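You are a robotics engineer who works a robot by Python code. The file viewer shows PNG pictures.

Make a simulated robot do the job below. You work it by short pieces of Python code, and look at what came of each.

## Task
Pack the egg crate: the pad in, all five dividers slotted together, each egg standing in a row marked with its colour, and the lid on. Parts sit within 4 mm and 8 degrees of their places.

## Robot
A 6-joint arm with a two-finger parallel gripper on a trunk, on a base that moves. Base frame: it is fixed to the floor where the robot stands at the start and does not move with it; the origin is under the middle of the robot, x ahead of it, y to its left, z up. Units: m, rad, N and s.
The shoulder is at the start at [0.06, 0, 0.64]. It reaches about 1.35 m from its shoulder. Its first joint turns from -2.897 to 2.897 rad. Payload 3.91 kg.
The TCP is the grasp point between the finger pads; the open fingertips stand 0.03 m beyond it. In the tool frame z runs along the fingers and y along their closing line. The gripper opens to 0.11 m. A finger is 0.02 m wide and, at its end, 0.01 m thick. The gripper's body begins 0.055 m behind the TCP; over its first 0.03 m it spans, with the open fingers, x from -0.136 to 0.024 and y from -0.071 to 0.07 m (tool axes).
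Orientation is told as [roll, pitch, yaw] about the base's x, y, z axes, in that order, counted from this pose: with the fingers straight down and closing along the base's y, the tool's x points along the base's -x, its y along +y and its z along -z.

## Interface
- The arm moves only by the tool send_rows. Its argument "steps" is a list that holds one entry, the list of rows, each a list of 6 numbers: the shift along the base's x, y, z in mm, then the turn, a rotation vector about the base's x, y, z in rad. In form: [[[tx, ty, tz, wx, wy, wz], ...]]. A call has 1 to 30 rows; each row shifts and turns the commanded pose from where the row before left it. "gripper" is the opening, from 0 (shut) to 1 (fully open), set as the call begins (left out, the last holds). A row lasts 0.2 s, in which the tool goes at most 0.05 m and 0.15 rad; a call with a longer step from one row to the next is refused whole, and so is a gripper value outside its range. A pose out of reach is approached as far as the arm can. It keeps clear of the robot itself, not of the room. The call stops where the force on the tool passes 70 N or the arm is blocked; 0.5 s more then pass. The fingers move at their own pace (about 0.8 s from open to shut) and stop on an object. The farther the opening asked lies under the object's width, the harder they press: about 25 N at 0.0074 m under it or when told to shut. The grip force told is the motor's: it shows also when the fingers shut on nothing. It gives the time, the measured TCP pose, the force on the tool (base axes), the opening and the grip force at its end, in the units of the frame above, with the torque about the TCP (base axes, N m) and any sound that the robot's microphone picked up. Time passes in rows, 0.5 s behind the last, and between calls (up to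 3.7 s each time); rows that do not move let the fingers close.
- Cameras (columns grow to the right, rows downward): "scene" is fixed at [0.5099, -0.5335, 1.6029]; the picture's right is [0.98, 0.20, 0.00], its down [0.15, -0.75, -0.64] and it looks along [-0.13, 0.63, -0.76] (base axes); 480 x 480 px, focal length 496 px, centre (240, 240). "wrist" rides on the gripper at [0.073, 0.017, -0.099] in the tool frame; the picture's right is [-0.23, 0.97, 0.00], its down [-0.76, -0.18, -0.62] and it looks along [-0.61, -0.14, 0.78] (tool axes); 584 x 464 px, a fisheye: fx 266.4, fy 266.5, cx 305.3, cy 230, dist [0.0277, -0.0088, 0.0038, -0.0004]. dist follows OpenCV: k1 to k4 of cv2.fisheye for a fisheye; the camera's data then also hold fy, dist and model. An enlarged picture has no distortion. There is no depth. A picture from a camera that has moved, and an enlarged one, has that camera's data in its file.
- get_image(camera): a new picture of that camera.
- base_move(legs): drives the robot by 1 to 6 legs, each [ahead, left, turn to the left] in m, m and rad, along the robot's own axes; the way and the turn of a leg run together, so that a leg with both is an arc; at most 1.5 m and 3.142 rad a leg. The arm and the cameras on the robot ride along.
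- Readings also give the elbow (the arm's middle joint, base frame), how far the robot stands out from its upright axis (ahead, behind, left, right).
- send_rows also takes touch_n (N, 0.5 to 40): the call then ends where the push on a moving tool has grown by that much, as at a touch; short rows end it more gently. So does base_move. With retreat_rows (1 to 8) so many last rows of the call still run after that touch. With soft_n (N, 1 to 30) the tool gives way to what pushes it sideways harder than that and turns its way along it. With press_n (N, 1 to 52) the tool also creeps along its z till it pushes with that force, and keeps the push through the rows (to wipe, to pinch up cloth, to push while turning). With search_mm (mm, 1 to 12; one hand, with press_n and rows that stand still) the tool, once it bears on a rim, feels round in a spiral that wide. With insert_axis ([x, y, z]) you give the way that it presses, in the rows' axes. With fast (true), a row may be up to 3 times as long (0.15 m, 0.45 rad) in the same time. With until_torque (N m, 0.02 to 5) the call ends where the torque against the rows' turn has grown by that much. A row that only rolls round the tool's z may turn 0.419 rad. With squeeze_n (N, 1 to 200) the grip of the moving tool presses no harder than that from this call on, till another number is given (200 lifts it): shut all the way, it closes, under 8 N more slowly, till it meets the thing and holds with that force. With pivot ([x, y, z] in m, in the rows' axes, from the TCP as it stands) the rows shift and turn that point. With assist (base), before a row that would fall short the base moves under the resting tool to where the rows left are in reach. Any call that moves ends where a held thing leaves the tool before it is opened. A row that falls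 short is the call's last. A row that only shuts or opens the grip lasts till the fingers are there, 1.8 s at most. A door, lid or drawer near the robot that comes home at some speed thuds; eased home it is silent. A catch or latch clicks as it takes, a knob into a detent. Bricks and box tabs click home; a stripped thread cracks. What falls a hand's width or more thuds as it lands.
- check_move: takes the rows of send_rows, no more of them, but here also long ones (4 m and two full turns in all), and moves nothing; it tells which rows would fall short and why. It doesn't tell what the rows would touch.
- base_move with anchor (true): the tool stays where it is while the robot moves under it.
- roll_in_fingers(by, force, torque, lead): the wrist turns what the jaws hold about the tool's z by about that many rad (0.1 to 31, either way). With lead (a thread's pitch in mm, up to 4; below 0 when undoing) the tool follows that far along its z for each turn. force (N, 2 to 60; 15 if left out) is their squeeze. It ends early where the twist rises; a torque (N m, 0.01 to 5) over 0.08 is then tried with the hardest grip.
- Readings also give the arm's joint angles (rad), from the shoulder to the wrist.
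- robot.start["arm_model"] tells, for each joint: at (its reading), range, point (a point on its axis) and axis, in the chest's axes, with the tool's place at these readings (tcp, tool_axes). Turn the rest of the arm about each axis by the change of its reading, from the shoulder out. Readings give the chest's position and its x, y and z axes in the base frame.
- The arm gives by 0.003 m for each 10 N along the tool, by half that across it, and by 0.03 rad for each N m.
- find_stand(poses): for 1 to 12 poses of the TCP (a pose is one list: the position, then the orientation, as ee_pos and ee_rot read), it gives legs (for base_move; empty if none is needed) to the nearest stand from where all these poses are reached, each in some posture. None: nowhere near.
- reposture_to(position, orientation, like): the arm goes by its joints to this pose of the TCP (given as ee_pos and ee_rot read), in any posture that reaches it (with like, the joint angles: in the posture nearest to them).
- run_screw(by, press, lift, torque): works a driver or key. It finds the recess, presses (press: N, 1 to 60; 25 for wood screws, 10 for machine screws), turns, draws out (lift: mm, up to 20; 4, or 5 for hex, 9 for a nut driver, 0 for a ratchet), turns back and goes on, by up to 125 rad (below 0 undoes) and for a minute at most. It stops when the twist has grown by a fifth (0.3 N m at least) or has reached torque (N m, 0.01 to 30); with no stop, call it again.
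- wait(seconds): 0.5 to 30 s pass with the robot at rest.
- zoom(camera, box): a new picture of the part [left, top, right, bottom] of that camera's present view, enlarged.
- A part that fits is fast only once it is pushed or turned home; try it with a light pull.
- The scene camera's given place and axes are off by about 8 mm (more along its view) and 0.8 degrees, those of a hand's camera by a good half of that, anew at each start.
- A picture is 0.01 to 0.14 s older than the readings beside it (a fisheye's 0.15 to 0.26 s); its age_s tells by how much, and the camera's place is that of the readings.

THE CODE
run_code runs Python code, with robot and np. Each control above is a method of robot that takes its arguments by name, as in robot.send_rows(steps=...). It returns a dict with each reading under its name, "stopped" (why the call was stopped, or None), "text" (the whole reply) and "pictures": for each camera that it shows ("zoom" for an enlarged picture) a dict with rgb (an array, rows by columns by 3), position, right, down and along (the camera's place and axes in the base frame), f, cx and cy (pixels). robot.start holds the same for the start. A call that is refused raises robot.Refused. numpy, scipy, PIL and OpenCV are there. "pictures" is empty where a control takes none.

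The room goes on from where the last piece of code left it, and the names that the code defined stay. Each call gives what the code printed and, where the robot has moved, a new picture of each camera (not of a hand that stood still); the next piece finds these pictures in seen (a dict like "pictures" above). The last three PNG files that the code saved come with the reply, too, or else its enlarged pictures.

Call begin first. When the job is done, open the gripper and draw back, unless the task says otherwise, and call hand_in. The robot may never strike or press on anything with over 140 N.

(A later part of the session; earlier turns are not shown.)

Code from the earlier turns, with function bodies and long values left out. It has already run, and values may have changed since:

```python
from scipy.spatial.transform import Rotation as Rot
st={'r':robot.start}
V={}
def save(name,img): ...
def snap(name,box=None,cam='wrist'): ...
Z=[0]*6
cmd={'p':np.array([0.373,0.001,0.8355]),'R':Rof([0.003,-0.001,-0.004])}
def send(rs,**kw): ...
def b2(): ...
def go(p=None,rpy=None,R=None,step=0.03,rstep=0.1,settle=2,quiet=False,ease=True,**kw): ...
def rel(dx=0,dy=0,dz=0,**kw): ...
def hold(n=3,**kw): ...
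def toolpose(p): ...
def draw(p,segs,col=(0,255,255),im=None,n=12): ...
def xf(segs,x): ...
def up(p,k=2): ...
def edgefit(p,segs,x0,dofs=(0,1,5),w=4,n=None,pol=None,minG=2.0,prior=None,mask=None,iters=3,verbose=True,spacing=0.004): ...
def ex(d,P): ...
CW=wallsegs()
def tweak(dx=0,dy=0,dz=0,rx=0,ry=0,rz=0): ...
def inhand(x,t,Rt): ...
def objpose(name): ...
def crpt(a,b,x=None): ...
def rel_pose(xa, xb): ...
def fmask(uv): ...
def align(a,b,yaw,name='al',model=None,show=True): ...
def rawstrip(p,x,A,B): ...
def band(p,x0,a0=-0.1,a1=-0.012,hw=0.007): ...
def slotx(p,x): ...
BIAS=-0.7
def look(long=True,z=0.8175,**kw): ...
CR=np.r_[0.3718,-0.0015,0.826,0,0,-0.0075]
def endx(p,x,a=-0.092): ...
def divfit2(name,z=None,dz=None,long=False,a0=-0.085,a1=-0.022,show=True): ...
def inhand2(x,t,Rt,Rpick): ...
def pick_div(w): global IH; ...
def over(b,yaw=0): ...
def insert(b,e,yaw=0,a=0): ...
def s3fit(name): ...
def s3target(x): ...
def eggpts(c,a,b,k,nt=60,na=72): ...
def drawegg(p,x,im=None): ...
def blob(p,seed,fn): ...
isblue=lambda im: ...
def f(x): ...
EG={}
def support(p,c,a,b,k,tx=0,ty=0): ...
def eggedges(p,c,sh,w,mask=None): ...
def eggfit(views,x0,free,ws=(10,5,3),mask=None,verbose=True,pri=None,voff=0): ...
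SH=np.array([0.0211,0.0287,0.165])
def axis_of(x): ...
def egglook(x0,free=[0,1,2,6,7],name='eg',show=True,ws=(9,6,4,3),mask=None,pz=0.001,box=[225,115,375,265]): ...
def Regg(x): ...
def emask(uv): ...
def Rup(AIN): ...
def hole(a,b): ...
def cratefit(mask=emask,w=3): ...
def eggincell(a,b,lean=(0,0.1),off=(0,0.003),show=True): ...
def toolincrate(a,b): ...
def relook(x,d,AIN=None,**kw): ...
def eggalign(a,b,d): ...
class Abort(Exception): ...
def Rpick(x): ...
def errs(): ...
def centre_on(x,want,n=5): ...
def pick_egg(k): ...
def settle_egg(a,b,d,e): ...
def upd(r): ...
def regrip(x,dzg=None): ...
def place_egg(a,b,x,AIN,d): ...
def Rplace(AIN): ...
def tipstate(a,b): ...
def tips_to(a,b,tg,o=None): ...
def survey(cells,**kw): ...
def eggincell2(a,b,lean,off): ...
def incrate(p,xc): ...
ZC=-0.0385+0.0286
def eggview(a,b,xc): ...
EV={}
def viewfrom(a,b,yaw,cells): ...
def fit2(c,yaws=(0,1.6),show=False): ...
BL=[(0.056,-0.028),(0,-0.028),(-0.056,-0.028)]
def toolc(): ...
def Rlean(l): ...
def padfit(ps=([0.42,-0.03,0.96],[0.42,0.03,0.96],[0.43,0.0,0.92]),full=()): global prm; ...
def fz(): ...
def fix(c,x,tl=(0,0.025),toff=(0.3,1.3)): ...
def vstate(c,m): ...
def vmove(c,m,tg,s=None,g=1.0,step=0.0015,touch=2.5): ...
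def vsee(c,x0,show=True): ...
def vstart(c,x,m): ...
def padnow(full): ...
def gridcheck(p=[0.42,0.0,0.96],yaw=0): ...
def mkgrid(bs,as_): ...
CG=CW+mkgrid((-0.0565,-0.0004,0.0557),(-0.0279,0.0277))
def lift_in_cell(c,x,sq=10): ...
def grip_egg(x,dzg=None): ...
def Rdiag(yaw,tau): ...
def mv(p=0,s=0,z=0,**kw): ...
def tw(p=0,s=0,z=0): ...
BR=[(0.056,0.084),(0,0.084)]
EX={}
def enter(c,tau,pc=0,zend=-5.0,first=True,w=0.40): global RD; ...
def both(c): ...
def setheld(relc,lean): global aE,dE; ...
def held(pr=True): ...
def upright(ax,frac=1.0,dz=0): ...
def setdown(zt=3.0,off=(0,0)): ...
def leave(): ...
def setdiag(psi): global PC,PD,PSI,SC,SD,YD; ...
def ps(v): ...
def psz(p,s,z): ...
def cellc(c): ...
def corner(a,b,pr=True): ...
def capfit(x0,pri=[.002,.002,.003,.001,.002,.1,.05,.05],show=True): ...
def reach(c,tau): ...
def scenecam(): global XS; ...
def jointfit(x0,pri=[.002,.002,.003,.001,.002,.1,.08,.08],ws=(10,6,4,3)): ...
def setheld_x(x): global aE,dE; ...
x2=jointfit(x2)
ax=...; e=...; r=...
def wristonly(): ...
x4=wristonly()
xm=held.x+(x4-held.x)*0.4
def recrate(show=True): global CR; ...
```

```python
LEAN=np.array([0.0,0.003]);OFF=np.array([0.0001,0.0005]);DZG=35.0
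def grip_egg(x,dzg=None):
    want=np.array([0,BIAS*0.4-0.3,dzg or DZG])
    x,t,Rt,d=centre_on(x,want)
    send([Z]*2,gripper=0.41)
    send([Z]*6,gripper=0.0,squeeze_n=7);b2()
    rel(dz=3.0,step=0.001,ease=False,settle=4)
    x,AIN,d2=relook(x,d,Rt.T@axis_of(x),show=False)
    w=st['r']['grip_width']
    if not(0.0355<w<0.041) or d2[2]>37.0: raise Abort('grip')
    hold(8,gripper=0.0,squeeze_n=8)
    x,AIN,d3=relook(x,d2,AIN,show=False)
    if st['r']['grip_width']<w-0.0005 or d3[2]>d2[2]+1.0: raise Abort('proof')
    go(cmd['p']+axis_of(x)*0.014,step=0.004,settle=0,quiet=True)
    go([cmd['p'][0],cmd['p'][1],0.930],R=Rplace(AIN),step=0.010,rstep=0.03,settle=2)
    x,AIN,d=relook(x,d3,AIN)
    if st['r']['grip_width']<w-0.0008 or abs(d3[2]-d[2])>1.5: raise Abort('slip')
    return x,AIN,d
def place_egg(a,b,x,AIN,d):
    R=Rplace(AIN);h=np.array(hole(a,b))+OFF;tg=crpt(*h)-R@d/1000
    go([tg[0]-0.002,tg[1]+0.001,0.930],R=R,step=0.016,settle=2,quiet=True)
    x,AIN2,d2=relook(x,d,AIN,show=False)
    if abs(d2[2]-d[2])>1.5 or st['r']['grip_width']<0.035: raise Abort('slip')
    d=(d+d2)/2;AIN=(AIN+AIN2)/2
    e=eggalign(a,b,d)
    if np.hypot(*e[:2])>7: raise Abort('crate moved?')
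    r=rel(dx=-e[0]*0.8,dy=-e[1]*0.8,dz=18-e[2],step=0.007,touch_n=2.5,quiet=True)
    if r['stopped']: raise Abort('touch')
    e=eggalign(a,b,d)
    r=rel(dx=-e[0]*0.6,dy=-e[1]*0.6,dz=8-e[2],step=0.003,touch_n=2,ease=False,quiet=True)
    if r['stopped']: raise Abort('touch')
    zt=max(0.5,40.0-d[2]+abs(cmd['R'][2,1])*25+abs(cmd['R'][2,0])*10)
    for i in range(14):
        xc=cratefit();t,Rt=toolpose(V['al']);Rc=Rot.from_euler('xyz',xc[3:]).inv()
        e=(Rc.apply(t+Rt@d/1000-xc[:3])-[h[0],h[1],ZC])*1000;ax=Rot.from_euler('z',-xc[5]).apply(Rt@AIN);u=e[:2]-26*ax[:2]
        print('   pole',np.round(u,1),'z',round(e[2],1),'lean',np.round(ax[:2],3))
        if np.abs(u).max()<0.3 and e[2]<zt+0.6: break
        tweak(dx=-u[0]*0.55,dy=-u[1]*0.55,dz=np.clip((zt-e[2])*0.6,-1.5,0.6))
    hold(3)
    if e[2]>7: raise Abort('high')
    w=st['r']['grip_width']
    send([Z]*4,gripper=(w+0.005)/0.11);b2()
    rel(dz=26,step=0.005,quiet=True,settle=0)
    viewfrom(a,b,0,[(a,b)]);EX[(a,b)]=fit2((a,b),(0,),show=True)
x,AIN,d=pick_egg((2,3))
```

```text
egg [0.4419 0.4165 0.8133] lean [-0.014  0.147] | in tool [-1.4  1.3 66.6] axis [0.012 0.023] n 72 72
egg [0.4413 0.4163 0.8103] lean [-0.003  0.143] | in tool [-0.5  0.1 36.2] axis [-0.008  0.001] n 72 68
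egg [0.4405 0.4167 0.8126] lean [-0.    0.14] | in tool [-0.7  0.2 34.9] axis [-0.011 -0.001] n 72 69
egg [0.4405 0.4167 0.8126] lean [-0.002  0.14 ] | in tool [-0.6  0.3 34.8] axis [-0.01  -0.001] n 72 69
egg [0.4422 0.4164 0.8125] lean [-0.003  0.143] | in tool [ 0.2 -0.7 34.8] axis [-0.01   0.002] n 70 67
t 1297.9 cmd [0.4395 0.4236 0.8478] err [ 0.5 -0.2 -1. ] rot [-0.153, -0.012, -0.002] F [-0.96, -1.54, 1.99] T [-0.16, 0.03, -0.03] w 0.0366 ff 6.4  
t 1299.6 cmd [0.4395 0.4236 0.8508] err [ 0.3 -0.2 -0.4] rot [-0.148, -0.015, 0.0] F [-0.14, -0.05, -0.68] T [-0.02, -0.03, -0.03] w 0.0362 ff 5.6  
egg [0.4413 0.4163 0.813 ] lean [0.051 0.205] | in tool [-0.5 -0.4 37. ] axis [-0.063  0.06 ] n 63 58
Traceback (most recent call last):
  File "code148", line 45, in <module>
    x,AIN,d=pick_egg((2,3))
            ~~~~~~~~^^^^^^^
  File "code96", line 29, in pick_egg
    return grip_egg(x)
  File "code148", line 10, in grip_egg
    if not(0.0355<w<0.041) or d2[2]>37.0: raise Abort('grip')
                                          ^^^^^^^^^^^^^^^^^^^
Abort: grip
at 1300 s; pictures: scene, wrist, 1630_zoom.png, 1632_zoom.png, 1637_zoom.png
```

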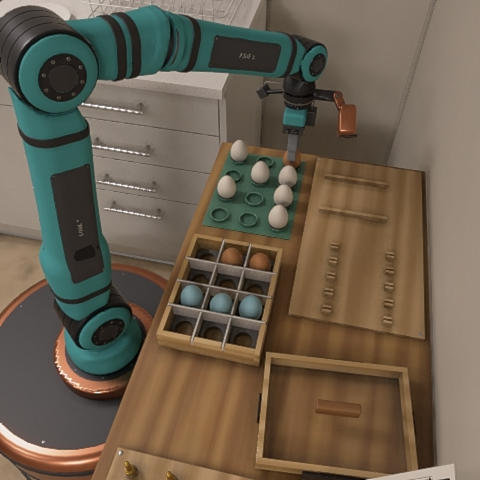

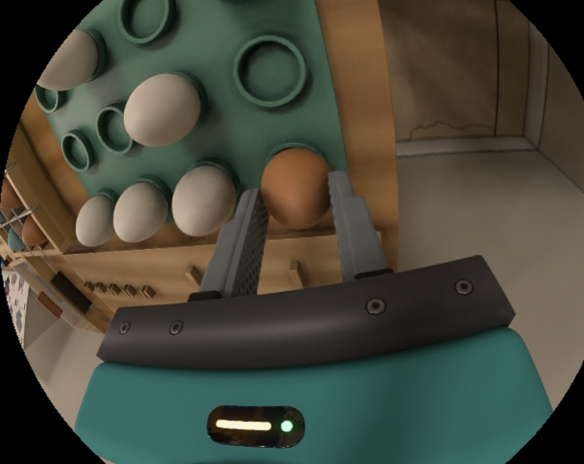

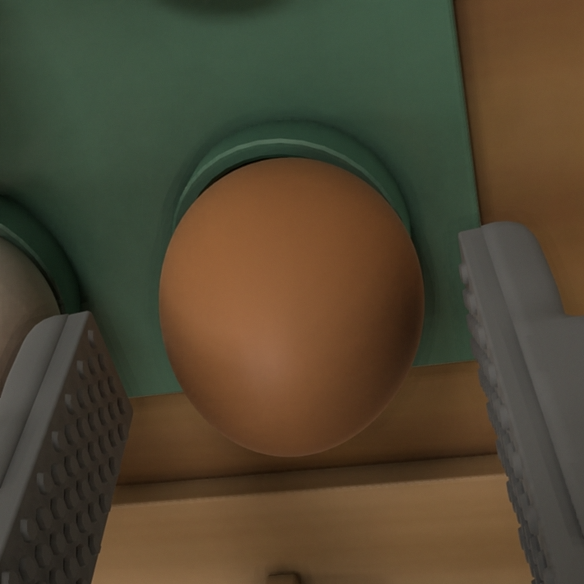

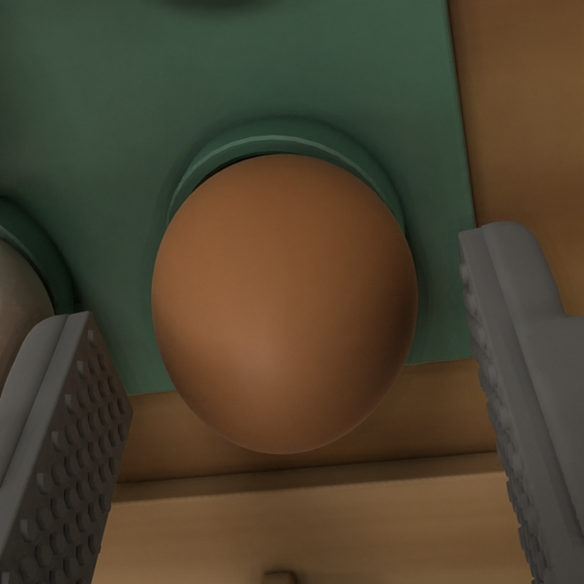

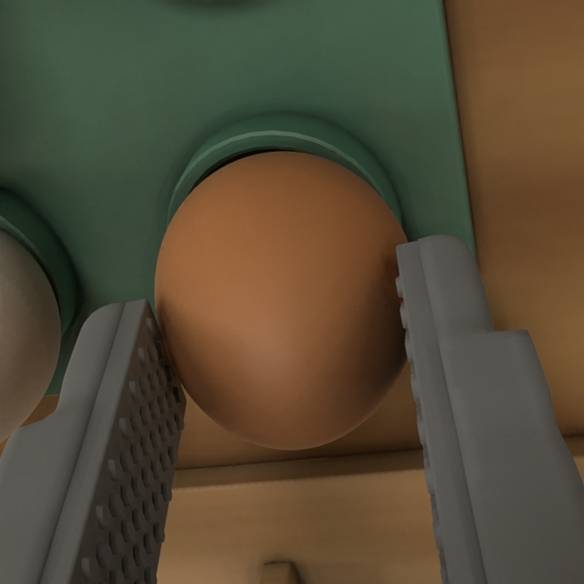

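```python
rel(dz=-1.0,step=0.0005,touch_n=1.0,ease=False)
WY=0.1
def grip_egg(x,dzg=None):
    want=np.array([0,WY,dzg or DZG])
    x,t,Rt,d=centre_on(x,want)
    send([Z]*2,gripper=0.41)
    send([Z]*6,gripper=0.0,squeeze_n=7);b2()
    rel(dz=3.0,step=0.001,ease=False,settle=4)
    x,AIN,d2=relook(x,d,Rt.T@axis_of(x),show=False)
    w=st['r']['grip_width']
    if not(0.0365<w<0.041) or d2[2]>36.2: raise Abort('grip')
    hold(8,gripper=0.0,squeeze_n=8)
    x,AIN,d3=relook(x,d2,AIN,show=False)
    if st['r']['grip_width']<w-0.0005 or d3[2]>d2[2]+1.0: raise Abort('proof')
    go(cmd['p']+axis_of(x)*0.014,step=0.004,settle=0,quiet=True)
    go([cmd['p'][0],cmd['p'][1],0.930],R=Rplace(AIN),step=0.010,rstep=0.03,settle=2)
    x,AIN,d=relook(x,d3,AIN)
    if st['r']['grip_width']<w-0.0008 or abs(d3[2]-d[2])>1.5: raise Abort('slip')
    return x,AIN,d
DZG=34.2
x,AIN,d=regrip(np.r_[0.4413,0.4163,0.8118,SH,0.05,0.2])
```

```text
t 1300.8 cmd [0.4395 0.4236 0.8498] err [ 2.6 -0.1 -1.1] rot [-0.148, -0.015, 0.0] F [-0.3, -0.34, -0.86] T [-0.01, -0.01, 0.01] w 0.0362 ff 5.3  
t 1302.0 cmd [0.4395 0.4236 0.8498] err [ 0.9  0.1 -1.1] rot [-0.148, -0.015, 0.0] F [0.15, 0.04, 0.16] T [-0.04, 0.01, -0.02] w 0.0524 ff 0.1  
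t 1303.1 cmd [0.4395 0.4236 0.8498] err [ 0.9  0.1 -1.1] rot [-0.148, -0.015, 0.0] F [0.07, -0.04, -0.26] T [-0.01, -0.02, -0.01] w 0.0524 ff 0.1  
egg [0.4392 0.412  0.8162] lean [0.143 0.099] | in tool [ 1.6 -5.2 34.1] axis [-0.155 -0.046] n 55 38
t 1305.3 cmd [0.4432 0.4176 0.8504] err [ 1.  -0.4 -0.7] rot [-0.096, 0.142, -0.011] F [-0.12, -0.24, 0.07] T [-0.01, -0.01, 0.02] w 0.0524 ff 0.1  
egg [0.4397 0.4124 0.8123] lean [-0.102 -0.011] | in tool [ 0.2 -1.7 37.7] axis [ 0.24  -0.104] n 72 72
egg [0.4391 0.4109 0.8133] lean [-0.104 -0.013] | in tool [ 0.2  0.4 34.1] axis [ 0.242 -0.105] n 72 71
t 1309.0 cmd [0.4426 0.4158 0.8477] err [ 0.9 -0.3 -0.9] rot [-0.094, 0.144, -0.011] F [0.46, 1.89, 1.33] T [0.11, -0.02, 0.01] w 0.0379 ff 6.4  
t 1310.7 cmd [0.4426 0.4158 0.8507] err [ 1.8 -0.3 -2.1] rot [-0.096, 0.146, -0.011] F [0.27, 0.33, 0.27] T [0.01, -0.01, -0.03] w 0.0363 ff 5.4  
egg [0.4392 0.4092 0.8135] lean [-0.128  0.075] | in tool [-0.4 -0.5 36.1] axis [ 0.27  -0.019] n 62 58
Traceback (most recent call last):
  File "code149", line 21, in <module>
    x,AIN,d=regrip(np.r_[0.4413,0.4163,0.8118,SH,0.05,0.2])
            ~~~~~~^^^^^^^^^^^^^^^^^^^^^^^^^^^^^^^^^^^^^^^^^
  File "code100", line 32, in regrip
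    return grip_egg(x,dzg)
  File "code149", line 11, in grip_egg
    if not(0.0365<w<0.041) or d2[2]>36.2: raise Abort('grip')
                                          ^^^^^^^^^^^^^^^^^^^
Abort: grip
at 1311 s; pictures: scene, wrist, 1644_zoom.png, 1646_zoom.png, 1651_zoom.png
```

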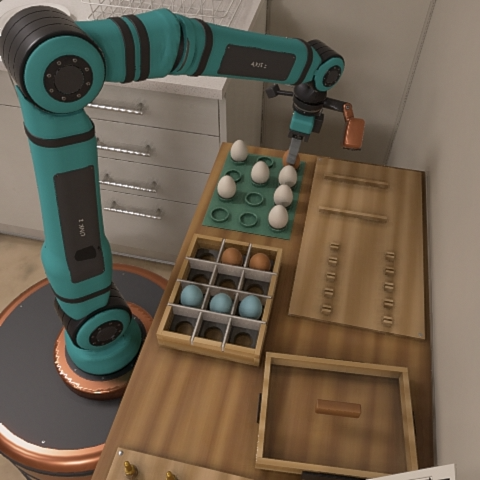

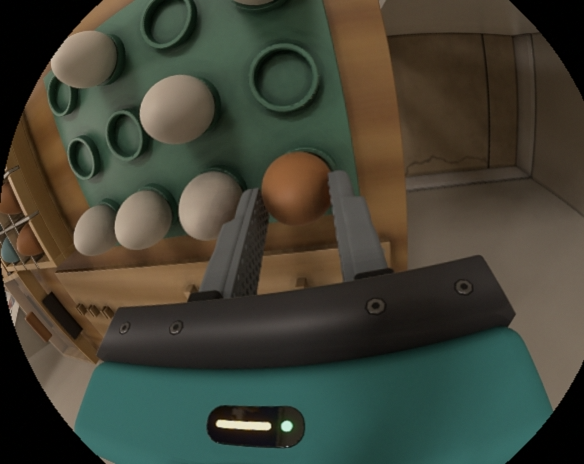

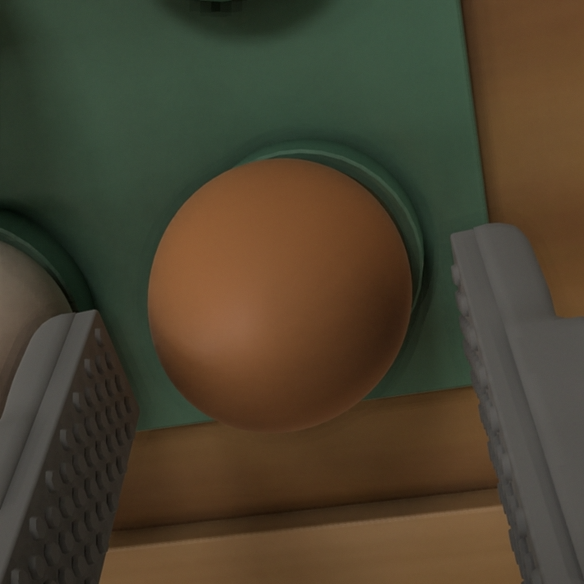

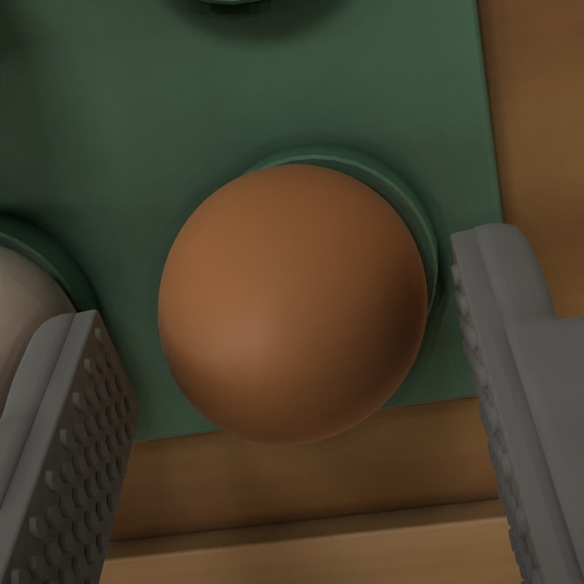

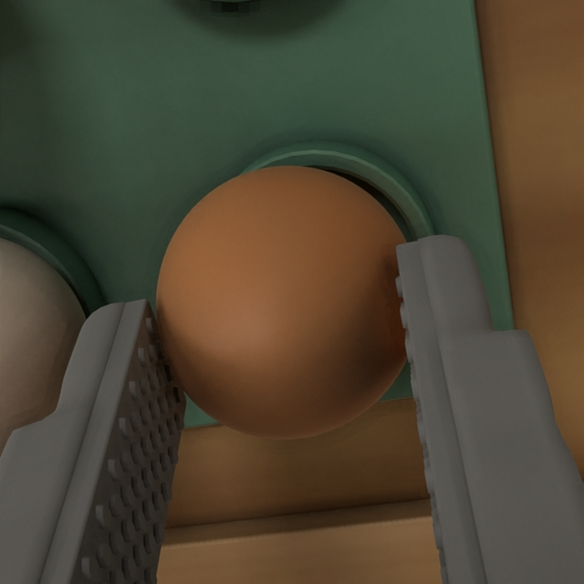

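```python
def egglook_ms(c0,leans=((0,0.14),(0,-0.12),(0.14,0),(-0.14,0),(0,0)),box=[215,100,385,270],ws=(16,10,5,3)):
    s=snap('eg',box);t,Rt=toolpose(V['eg']);best=None
    for ln in leans:
        x0=np.r_[c0[0]+0.028*ln[0],c0[1]+0.028*ln[1],0.812,SH,ln]
        x,n,ni=eggfit([(s,2)],x0,[0,1,2,6,7],ws=ws,verbose=False,pri=[.01,.01,.0015,.001,.002,.1,.15,.15])
        if best is None or ni>best[1]: best=(x,ni)
        if ni>=68: break
    x,ni=best;d=Rt.T@(x[:3]-t)*1000
    print('egg',x[:3],'lean',np.round(x[6:],3),'in tool',np.round(d,1),'inl',ni)
    if ni<58: raise Abort('poor fit')
    return x,t,Rt,d
def wy(x): return -0.6+0.5*np.clip(x[7]/0.06,-1,1)
def regrip2(k,dzg=None):
    global WY
    hold(4,gripper=0.48);hold(8)
    x,t,Rt,d=egglook_ms(EG[k][:2]+[0,-0.004])
    R=Rpick(x);cc=cmd['p']+cmd['R']@d/1000;WY=wy(x)
    r=go(cc-R@np.array([0,WY/1000,(dzg or DZG)/1000]),R=R,step=0.003,rstep=0.03,touch_n=2)
    return x
rel(dz=-1.0,step=0.0005,touch_n=1.0,ease=False)
x=regrip2((2,3))
x,t,Rt,d=egglook(x,pz=0.0015)
```

```text
t 1312.3 cmd [0.4426 0.4158 0.8489] err [2.7 0.4 0. ] rot [-0.096, 0.146, -0.011] F [0.15, -0.2, -0.37] T [0.0, -0.01, 0.0] w 0.0363 ff 3.9 STOP stopped in row 5: the force on the tool changed by as much as was asked; the commanded pose now lies on the row's line, as far along as the tool got 
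t 1313.5 cmd [0.4426 0.4158 0.8489] err [ 2.8  0.1 -0.4] rot [-0.098, 0.146, -0.011] F [0.12, 0.02, 0.04] T [0.03, 0.04, -0.05] w 0.053 ff 0.0  
t 1315.2 cmd [0.4426 0.4158 0.8489] err [ 2.8  0.1 -0.4] rot [-0.098, 0.146, -0.011] F [-0.07, 0.07, -0.06] T [-0.02, -0.01, 0.04] w 0.053 ff 0.1  
egg [0.4419 0.4156 0.812 ] lean [-0.071  0.266] in tool [-2.1  4.4 36.5] inl 72
t 1318.2 cmd [0.437  0.4256 0.8451] err [3.2 0.7 0.6] rot [-0.264, -0.071, 0.002] F [-0.04, 0.03, 0.25] T [-0.01, 0.01, 0.02] w 0.053 ff 0.0  
egg [0.4408 0.4164 0.8121] lean [-0.061  0.237] | in tool [ 1.2  0.2 34.4] axis [-0.008 -0.026] n 72 67
at 1318 s; pictures: scene, wrist, m.png
```

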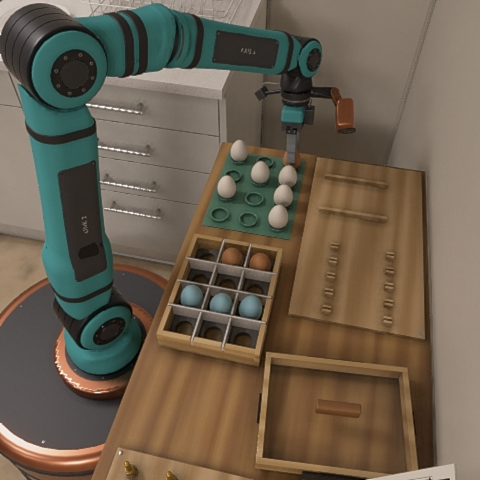

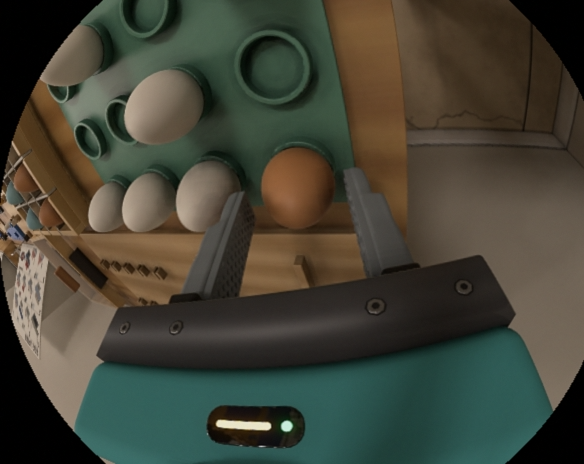

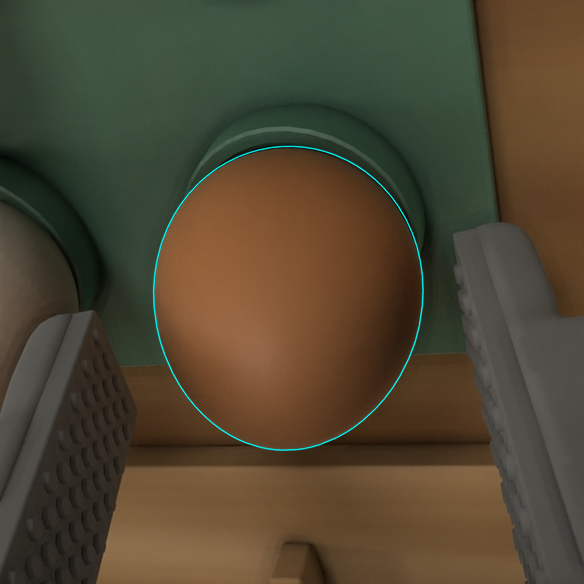

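```python
x,AIN,d=grip_egg(x)
```

```text
egg [0.4408 0.4164 0.8121] lean [-0.06   0.238] | in tool [ 1.2  0.2 34.4] axis [-0.009 -0.025] n 71 65
t 1321.8 cmd [0.437  0.4256 0.8451] err [2.8 0.8 0.3] rot [-0.258, -0.068, 0.005] F [0.0, 0.15, 1.0] T [0.01, 0.0, -0.01] w 0.0376 ff 6.7  
t 1323.5 cmd [0.437  0.4256 0.8481] err [ 0.3  1.5 -0.5] rot [-0.259, -0.068, 0.005] F [0.1, 0.08, -0.63] T [-0.01, -0.03, 0.0] w 0.0376 ff 6.4  
egg [0.4383 0.417  0.8134] lean [-0.045  0.24 ] | in tool [ 0.9 -0.6 34.6] axis [-0.02 -0.02] n 66 55
t 1325.2 cmd [0.437  0.4256 0.8481] err [ 0.3  1.5 -0.6] rot [-0.259, -0.068, 0.005] F [-0.04, 0.1, -0.61] T [0.02, 0.01, 0.0] w 0.0376 ff 6.7  
egg [0.4383 0.4169 0.8135] lean [-0.047  0.243] | in tool [ 0.9 -0.6 34.5] axis [-0.018 -0.017] n 66 57
t 1329.3 cmd [0.4364 0.429  0.93  ] err [ 1.  2. -2.] rot [-0.016, -0.017, -0.003] F [0.07, -0.09, -0.44] T [0.0, 0.03, 0.02] w 0.0366 ff 6.6  
egg [0.4378 0.428  0.893 ] lean [-0.007  0.038] | in tool [ 0.4 -0.7 35.7] axis [-0.007  0.02 ] n 66 58
Traceback (most recent call last):
  File "code151", line 1, in <module>
    x,AIN,d=grip_egg(x)
            ~~~~~~~~^^^
  File "code149", line 18, in grip_egg
    if st['r']['grip_width']<w-0.0008 or abs(d3[2]-d[2])>1.5: raise Abort('slip')
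                                                              ^^^^^^^^^^^^^^^^^^^
Abort: slip
at 1329 s; pictures: scene, wrist, m.png
```

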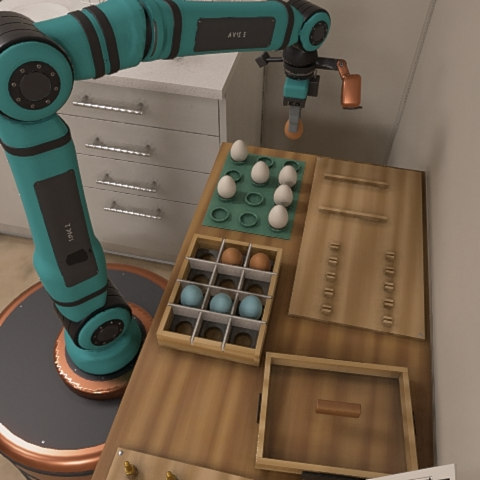

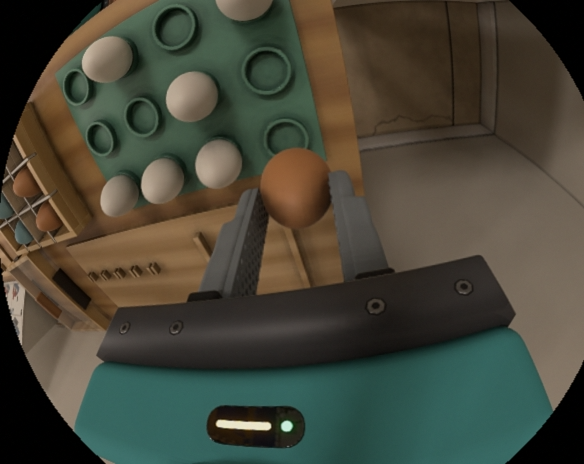

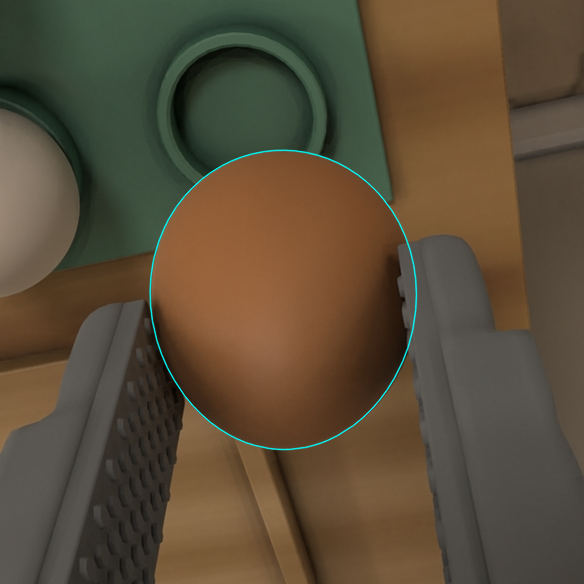

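```python
x,AIN,d=relook(x,np.array([0.4,-0.7,35.7]),np.array([-0.007,0.02,-1.0]),show=False)
hold(6,gripper=0.0,squeeze_n=10)
x,AIN,d=relook(x,d,AIN,show=False)
hold(6)
x,AIN,d=relook(x,d,AIN)
```

```text
egg [0.4377 0.428  0.8931] lean [-0.012  0.039] | in tool [ 0.5 -0.7 35.6] axis [-0.002  0.022] n 65 56
t 1330.6 cmd [0.4364 0.429  0.93  ] err [ 1.2  1.8 -1.7] rot [-0.021, -0.014, -0.003] F [-0.35, 0.04, -0.54] T [-0.01, 0.01, 0.01] w 0.0362 ff 8.6  
egg [0.4381 0.4278 0.893 ] lean [-0.012  0.079] | in tool [ 0.3 -0.7 36.2] axis [-0.001  0.06 ] n 65 60
t 1331.9 cmd [0.4364 0.429  0.93  ] err [ 1.2  1.8 -1.7] rot [-0.021, -0.014, -0.003] F [-0.12, 0.02, -0.69] T [0.0, 0.0, 0.02] w 0.0362 ff 8.5  
egg [0.438  0.4279 0.8931] lean [-0.015  0.076] | in tool [ 0.4 -0.6 36.1] axis [0.002 0.057] n 65 60
at 1332 s; pictures: scene, wrist, m.png
```

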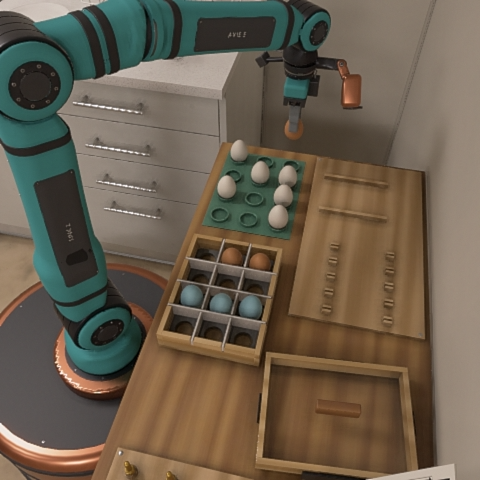

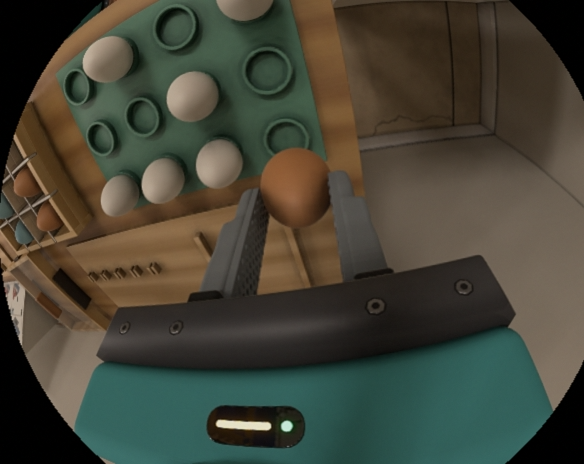

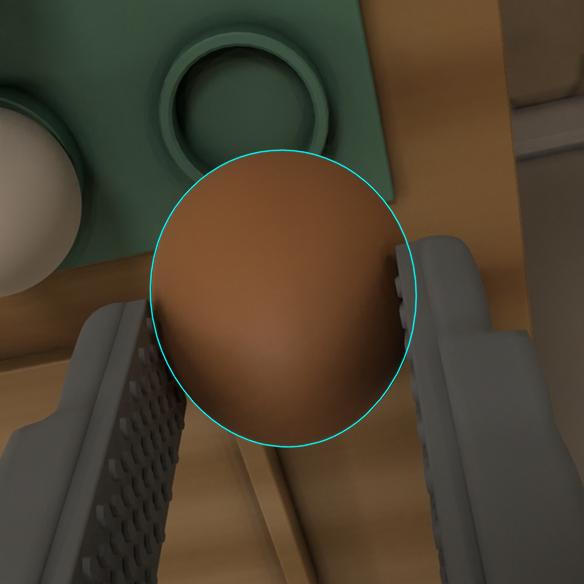

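```python
place_egg(-0.056,0.084,x,AIN,d)
BR=[(0.056,0.084),(0,0.084),(-0.056,0.084)]
```

```text
egg [0.3151 0.0812 0.8925] lean [0.021 0.008] | in tool [-0.1 -0.7 37. ] axis [-0.016  0.06 ] n 66 61
   crate [ 0.3697 -0.0037  0.8251 -0.0086] egg off target [ 1.   1.  77.7]
   crate [ 0.3707 -0.0019  0.8249 -0.01  ] egg off target [-2.3  0.6 19.3]
   pole [ 0.3 -0.9] z 7.7 lean [0.011 0.006]
   pole [ 0.3 -0.2] z 5.4 lean [0.011 0.006]
   pole [0.5 0.6] z 5.6 lean [0.011 0.007]
   pole [-0.8  0. ] z 4.9 lean [0.013 0.006]
   pole [-0.4 -0.1] z 5.1 lean [0.013 0.006]
   pole [0.9 0.1] z 5.2 lean [0.013 0.006]
   pole [-0.1 -0.5] z 4.8 lean [0.011 0.007]
   pole [ 0.2 -0.7] z 4.9 lean [0.011 0.006]
   pole [0.2 0. ] z 4.8 lean [0.011 0.008]
t 1350.8 cmd [0.3133 0.0804 0.8563] err [1.9 0.6 0.6] rot [0.05, 0.007, -0.005] F [-0.64, -0.11, 1.38] T [-0.05, -0.07, 0.0] w 0.0364 ff 7.9  
t 1352.0 cmd [0.3133 0.0804 0.8563] err [2.1 0.2 0.8] rot [0.059, 0.007, -0.004] F [-0.67, 0.23, 2.47] T [-0.1, 0.02, -0.01] w 0.0412 ff 0.1  
cell (-0.056, 0.084) centre [1.3 2.6] lean [0.07  0.062] deg 5.3 sphere [0.6 2. ] u [-0.7  0.9] inl 58 off [ 0. -0.]
at 1355 s; pictures: scene, wrist, m.png
```

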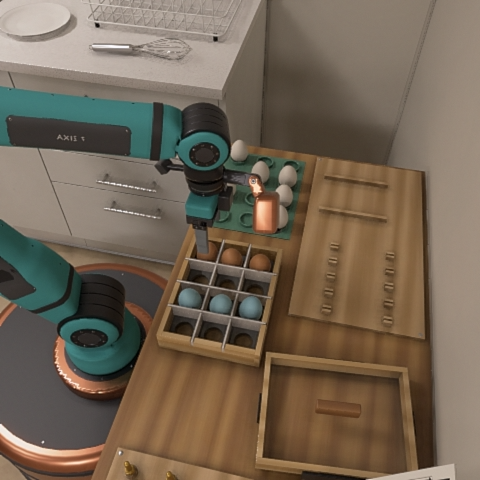

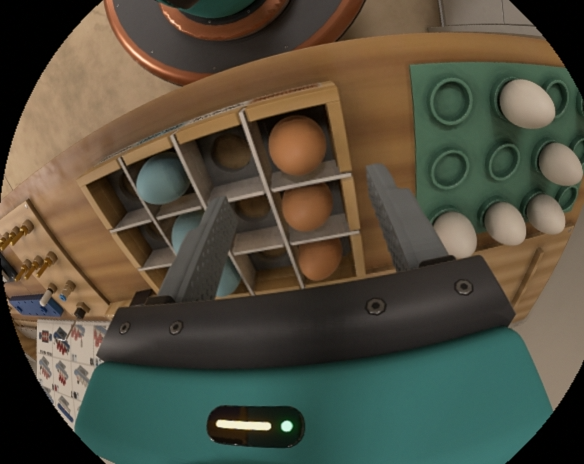

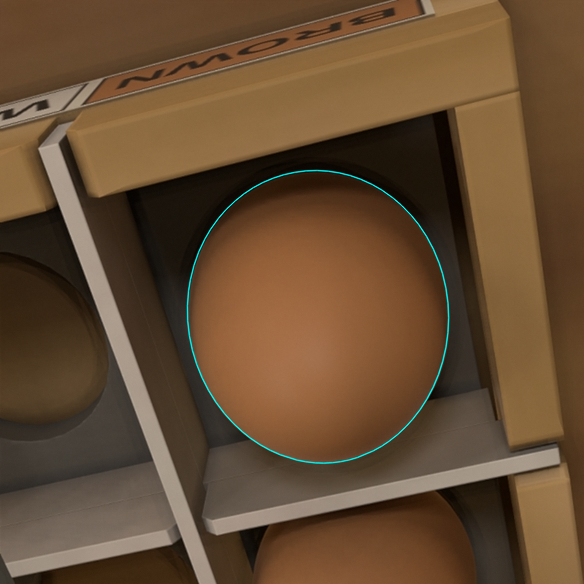

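```python
def survey(cells):
    out={}
    for k in cells:
        viewfrom(*k,0,[k]);EX[k]=fit2(k,(0,))
recrate(False)
survey(BR[::-1]+BL)
DZG=33.3;WY=-0.15
def grip_egg(x,dzg=None):
    want=np.array([0,wy(x),dzg or DZG])
    x,t,Rt,d=centre_on(x,want)
    send([Z]*2,gripper=0.42)
    send([Z]*6,gripper=0.0,squeeze_n=7);b2()
    hold(3,gripper=0.0,squeeze_n=9)
    rel(dz=3.0,step=0.001,ease=False,settle=4)
    x,AIN,d2=relook(x,d,Rt.T@axis_of(x),show=False)
    w=st['r']['grip_width']
    if not(0.0365<w<0.042) or d2[2]>35.5: raise Abort('grip')
    go(cmd['p']+axis_of(x)*0.012,step=0.004,settle=2,quiet=True)
    go(R=Rplace(AIN),p=cmd['p']+cmd['R']@d2/1000-Rplace(AIN)@d2/1000,step=0.004,rstep=0.03,settle=3)
    x,AIN,d3=relook(x,d2,AIN,show=False)
    if st['r']['grip_width']<w-0.0006 or d3[2]>d2[2]+1.3: raise Abort('proof')
    go([cmd['p'][0],cmd['p'][1],0.925],R=Rplace(AIN),step=0.010,rstep=0.03,settle=2)
    x,AIN,d=relook(x,d3,AIN)
    if st['r']['grip_width']<w-0.0008 or abs(d3[2]-d[2])>1.5: raise Abort('slip')
    return x,AIN,d
x,AIN,d=pick_egg((2,0))
```

```text
fit [ 0.3694 -0.0047  0.8263  0.0024 -0.0021 -0.0053] n 500 inl 498 med 0.24
fit [ 0.3698 -0.0054  0.8252  0.0023 -0.0037 -0.0049] n 536 inl 531 med 0.23
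CR [ 0.3696 -0.0051  0.826   0.      0.     -0.0051]
cell (-0.056, 0.084) centre [1.4 2.6] lean [0.056 0.06 ] deg 4.7 sphere [0.8 2. ] u [-0.2  0.9] inl 51 off [-0.  0.]
cell (0, 0.084) centre [-2.8 -2.6] lean [-0.13  -0.146] deg 11.2 sphere [-1.4 -1. ] u [0.9 1.6] inl 59 off [-0. -0.]
cell (0.056, 0.084) centre [-0.6 -3.8] lean [ 0.006 -0.224] deg 12.8 sphere [-0.6 -1.5] u [-0.7  2.6] inl 64 off [-0. -0.]
cell (0.056, -0.028) centre [2. 3.] lean [0.089 0.116] deg 8.4 sphere [1.  1.8] u [-0.6 -0.3] inl 72 off [0. 0.]
cell (0, -0.028) centre [ 2.2 -2.6] lean [ 0.113 -0.128] deg 9.8 sphere [ 1.1 -1.3] u [-1.  1.] inl 72 off [ 0. -0.]
cell (-0.056, -0.028) centre [-4.1 -1.5] lean [-0.487  0.344] deg 34.2 sphere [ 1.  -5.2] u [  9.8 -11.3] inl 67 off [ 0. -0.]
egg [0.4397 0.2188 0.8129] lean [-0.017  0.136] | in tool [-1.7 -1.2 68.5] axis [0.02  0.012] n 72 72
egg [0.4391 0.2182 0.8121] lean [-0.01   0.136] | in tool [-0.5 -0.4 32.1] axis [-0.002  0.007] n 72 71
egg [0.4394 0.2174 0.8112] lean [-0.012  0.136] | in tool [ 0.6  0.3 33. ] axis [0.002 0.007] n 72 70
t 1386.1 cmd [0.4374 0.2227 0.8461] err [ 2.3  1.3 -2.1] rot [-0.133, -0.014, -0.001] F [-0.11, -0.17, 0.14] T [0.02, -0.02, 0.02] w 0.0391 ff 7.2  
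t 1387.3 cmd [0.4374 0.2227 0.8461] err [ 2.2  1.  -2. ] rot [-0.134, -0.013, -0.002] F [-0.11, -0.13, 0.42] T [0.01, -0.01, -0.04] w 0.0388 ff 7.2  
t 1389.0 cmd [0.4374 0.2227 0.8491] err [ 2.2  1.2 -1.5] rot [-0.135, -0.018, -0.003] F [-0.07, 0.22, -0.77] T [-0.03, 0.01, 0.0] w 0.0381 ff 7.0  
egg [0.4391 0.2197 0.8161] lean [-0.044  0.161] | in tool [ 0.7 -0.6 33.3] axis [0.025 0.028] n 66 58
t 1393.0 cmd [0.4383 0.2194 0.8613] err [ 2.1  0.5 -0.5] rot [0.025, 0.021, 0.0] F [-0.15, 0.13, -0.55] T [0.0, -0.01, -0.01] w 0.038 ff 7.6  
egg [0.4397 0.2198 0.8288] lean [-0.     0.007] | in tool [ 0.6 -0.5 33.5] axis [0.023 0.034] n 65 58
t 1395.3 cmd [0.4383 0.2194 0.925 ] err [ 1.6 -1.3  0.7] rot [0.035, 0.023, -0.001] F [0.51, -0.22, -0.2] T [-0.01, 0.0, -0.01] w 0.038 ff 7.6  
egg [0.4399 0.2184 0.8914] lean [0.008 0.002] | in tool [ 0.3 -0.6 34.1] axis [0.015 0.037] n 65 60
at 1395 s; pictures: scene, wrist, m.png
```

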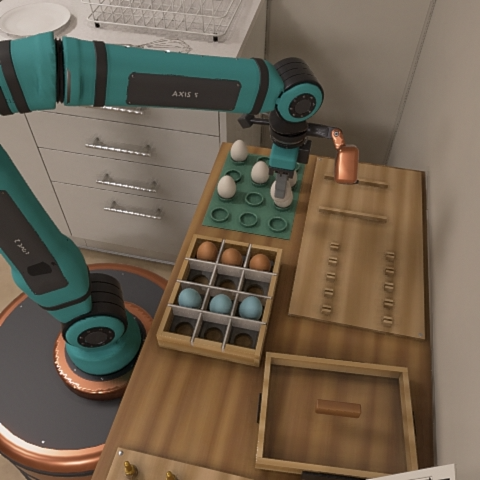

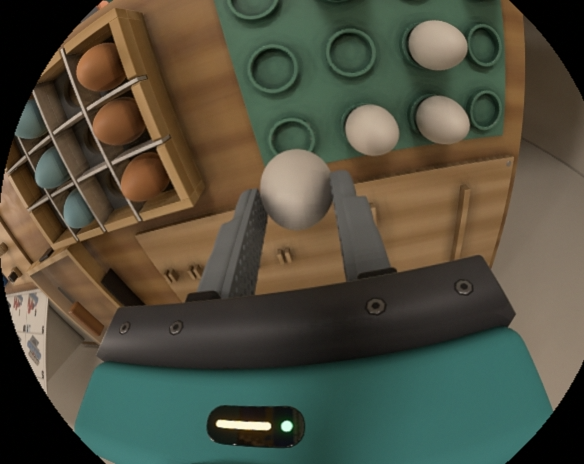

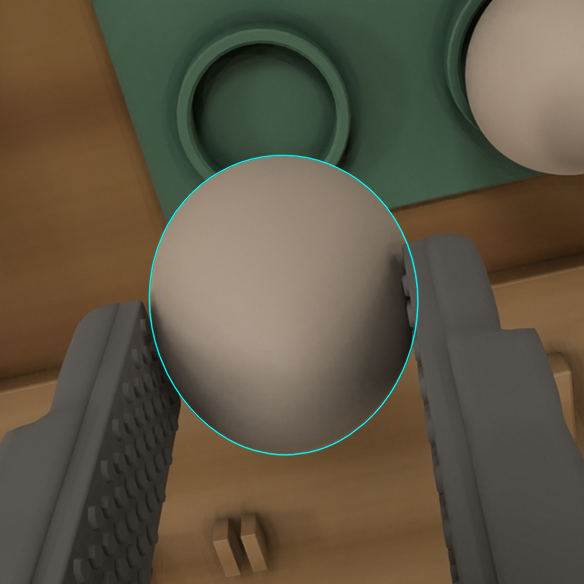

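```python
def fit2(c,yaws=(0,1.6),show=False):
    h=hole(*c);best=None
    vs=[(EV[c,y],2) for y in yaws]
    st0=[(0.03,0.1),(0,-0.12),(0.12,0),(-0.12,0),(-0.1,-0.12),(0.1,-0.12)]
    if c in EX and np.hypot(*EX[c][6:])<0.3: st0=[tuple(EX[c][6:])]+st0
    for ln in st0:
        n_=np.hypot(*ln);o=np.array(ln)/n_*0.0019+np.array(ln)*0.0105
        x0=np.r_[h[0]+o[0],h[1]+o[1],ZC,SH,ln]
        x,n,ni=eggfit(vs,x0,[0,1,2,6,7],ws=(14,8,5,3),verbose=False,pri=[.01,.01,0.0002,.001,.002,.1,.2,.2],voff=0.0004)
        sp=np.hypot(*((x[:2]-h)*1000-10.5*x[6:]));sc=ni-(20 if sp>2.9 else 0)
        if best is None or sc>best[3]: best=(x,ni,eggfit.off.copy(),sc)
        if sc>=60*len(vs): break
    x,ni,off,_=best;o=(x[:2]-h)*1000
    print('cell',c,'centre',np.round(o,1),'lean',np.round(x[6:],3),'deg',round(np.degrees(np.hypot(*x[6:])),1),'sphere',np.round(o-10.5*x[6:],1),'u',np.round(o-28.5*x[6:],1),'inl',ni)
    if show: save('m',np.hstack([drawegg(p,np.r_[x[:3]+off[i],x[3:]]) for i,(p,m) in enumerate(vs)]))
    return x
def place_egg(a,b,x,AIN,d):
    R=Rplace(AIN);h=np.array(hole(a,b))+OFF;tg=crpt(*h)-R@d/1000
    w0=st['r']['grip_width']
    go([tg[0]-0.002,tg[1]+0.001,0.925],R=R,step=0.016,settle=2,quiet=True)
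    x,AIN2,d2=relook(x,d,AIN,show=False)
    if abs(d2[2]-d[2])>2 or st['r']['grip_width']<0.035: raise Abort('slip')
    if st['r']['grip_width']<w0-0.0004: d=d2;AIN=AIN2
    else: d=(d+d2)/2;AIN=(AIN+AIN2)/2
    e=eggalign(a,b,d)
    if np.hypot(*e[:2])>7: raise Abort('crate moved?')
    r=rel(dx=-e[0]*0.8,dy=-e[1]*0.8,dz=20-e[2],step=0.007,touch_n=2.5,quiet=True)
    if r['stopped']: raise Abort('touch')
    e=eggalign(a,b,d)
    zt=max(0.5,40.6-d[2]+abs(cmd['R'][2,1])*28+abs(cmd['R'][2,0])*10)
    r=rel(dx=-e[0]*0.6,dy=-e[1]*0.6,dz=zt+2.5-e[2],step=0.003,touch_n=2,ease=False,quiet=True)
    if r['stopped']: raise Abort('touch')
    for i in range(14):
        xc=cratefit();t,Rt=toolpose(V['al']);Rc=Rot.from_euler('xyz',xc[3:]).inv()
        e=(Rc.apply(t+Rt@d/1000-xc[:3])-[h[0],h[1],ZC])*1000;ax=Rot.from_euler('z',-xc[5]).apply(Rt@AIN);u=e[:2]-26*ax[:2]
        print('   pole',np.round(u,1),'z',round(e[2],1),'lean',np.round(ax[:2],3))
        if np.abs(u).max()<0.32 and e[2]<zt+0.7: break
        tweak(dx=-u[0]*0.5,dy=-u[1]*0.5,dz=np.clip((zt-e[2])*0.55,-1.5,0.6))
    hold(3)
    if e[2]>10: raise Abort('high')
    w=st['r']['grip_width']
    send([Z]*4,gripper=(w+0.0045)/0.11);b2()
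    rel(dz=26,step=0.005,quiet=True,settle=0)
    viewfrom(a,b,0,[(a,b)]);EX[(a,b)]=fit2((a,b),(0,),show=True)
place_egg(0.056,-0.084,x,AIN,d)
print(st['r']['text'][-200:])
survey([BL[2]])
```

```text
egg [ 0.4257 -0.0882  0.8909] lean [-0.002  0.004] | in tool [ 0.4 -0.5 33.8] axis [0.022 0.041] n 65 59
   crate [ 0.3697 -0.0029  0.8265 -0.0053] egg off target [-0.3 -1.2 74.2]
   crate [ 0.3704 -0.0038  0.8264 -0.0058] egg off target [-1.3  0.6 20.7]
   pole [0.1 1.2] z 9.5 lean [-0.001  0.003]
   pole [-0.1  0.8] z 8.5 lean [-0.     0.003]
   pole [-0.2  0.6] z 8.4 lean [-0.     0.004]
   pole [-0.5  0. ] z 8.2 lean [-0.     0.003]
   pole [-0.7 -0.3] z 8.0 lean [0.001 0.002]
   pole [-0.8 -0.6] z 7.9 lean [0.001 0.002]
   pole [0.8 0.6] z 8.8 lean [-0.001  0.002]
   pole [0.6 0.1] z 7.6 lean [0.001 0.001]
   pole [-0.6 -0.4] z 8.6 lean [-0.001  0.003]
   pole [-0.5 -0.4] z 8.5 lean [-0.001  0.003]
   pole [ 0.3 -0.4] z 7.4 lean [0.    0.003]
   pole [-0.1  0.2] z 7.2 lean [0.001 0.003]
t 1416.0 cmd [ 0.4266 -0.0887  0.8573] err [-0.6  0.8 -0.5] rot [0.036, 0.018, 0.001] F [-0.18, 0.11, -0.85] T [0.01, -0.02, 0.02] w 0.038 ff 7.6  
t 1417.2 cmd [ 0.4266 -0.0887  0.8573] err [-0.2  0.9  1.4] rot [0.036, 0.018, 0.001] F [0.02, -0.11, -0.07] T [-0.01, -0.02, -0.05] w 0.0421 ff 0.0  
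cell (0.056, -0.084) centre [-0.2 -3. ] lean [-0.004 -0.144] deg 8.2 sphere [-0.1 -1.5] u [-0.1  1.1] inl 72
t x, y, heading: [-0.0027, 0.0018, -0.001]
stands out: [0.568, 0.305, 0.305, 0.305]
chest position: [0.0617, -0.0, 0.6394]
chest axes: [[1.0, 0.0, -0.0013], [0.0, 1.0, 0.0001], [0.0013, -0.0001, 1.0]]
cell (-0.056, -0.028) centre [-3.4 -2.7] lean [-0.141 -0.126] deg 10.8 sphere [-1.9 -1.3] u [0.6 0.9] inl 63
at 1424 s; pictures: scene, wrist, m.png
```

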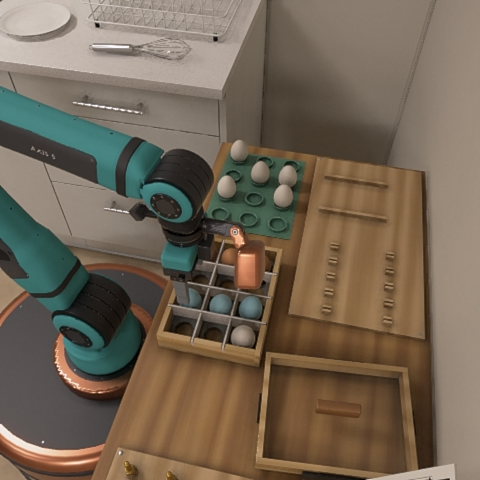

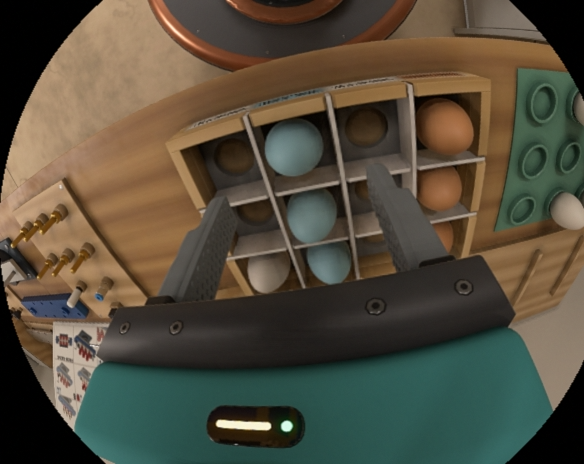

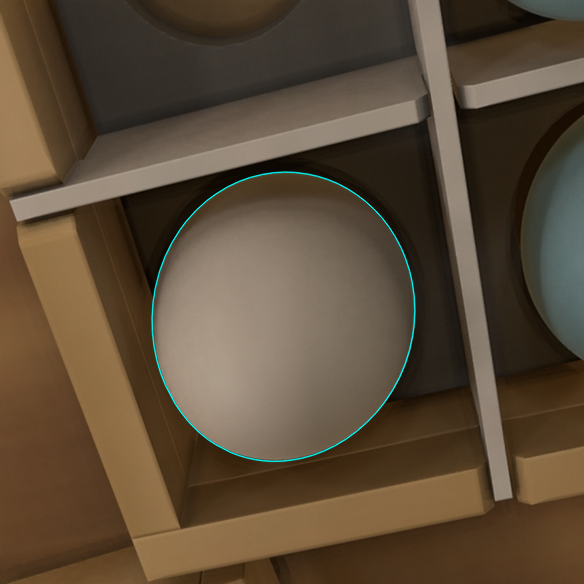

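```python
OFF=np.array([0.0002,-0.0001])
x,AIN,d=pick_egg((0,1))
place_egg(0,-0.084,x,AIN,d)
```

```text
egg [0.3087 0.285  0.8126] lean [-0.009  0.142] | in tool [-1.8  0.5 68. ] axis [0.013 0.019] n 72 72
egg [0.3087 0.2851 0.812 ] lean [-0.005  0.138] | in tool [ 0.4  0.1 34. ] axis [ 0.    -0.001] n 72 72
t 1434.7 cmd [0.3069 0.2913 0.8456] err [ 2.7 -2.   1.2] rot [-0.141, -0.007, 0.002] F [0.0, -0.27, 0.22] T [-0.01, 0.01, 0.0] w 0.0377 ff 4.6  
t 1435.9 cmd [0.3069 0.2913 0.8456] err [ 1.9 -0.5  1.6] rot [-0.134, -0.006, 0.001] F [-0.2, -0.29, 0.66] T [-0.08, 0.03, -0.01] w 0.0373 ff 7.5  
t 1437.8 cmd [0.3069 0.2913 0.8486] err [-0.1  0.7 -0.3] rot [-0.136, -0.01, 0.0] F [-0.16, -0.07, -0.8] T [0.01, 0.02, 0.0] w 0.0368 ff 7.9  
egg [0.3086 0.2858 0.8117] lean [0.007 0.165] | in tool [-0.4 -0.4 35.6] axis [-0.018  0.031] n 65 62
Traceback (most recent call last):
  File "code156", line 2, in <module>
    x,AIN,d=pick_egg((0,1))
            ~~~~~~~~^^^^^^^
  File "code96", line 29, in pick_egg
    return grip_egg(x)
  File "code154", line 17, in grip_egg
    if not(0.0365<w<0.042) or d2[2]>35.5: raise Abort('grip')
                                          ^^^^^^^^^^^^^^^^^^^
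Abort: grip
at 1438 s; pictures: scene, wrist, 1799_zoom.png, 1801_zoom.png, 1807_zoom.png
```

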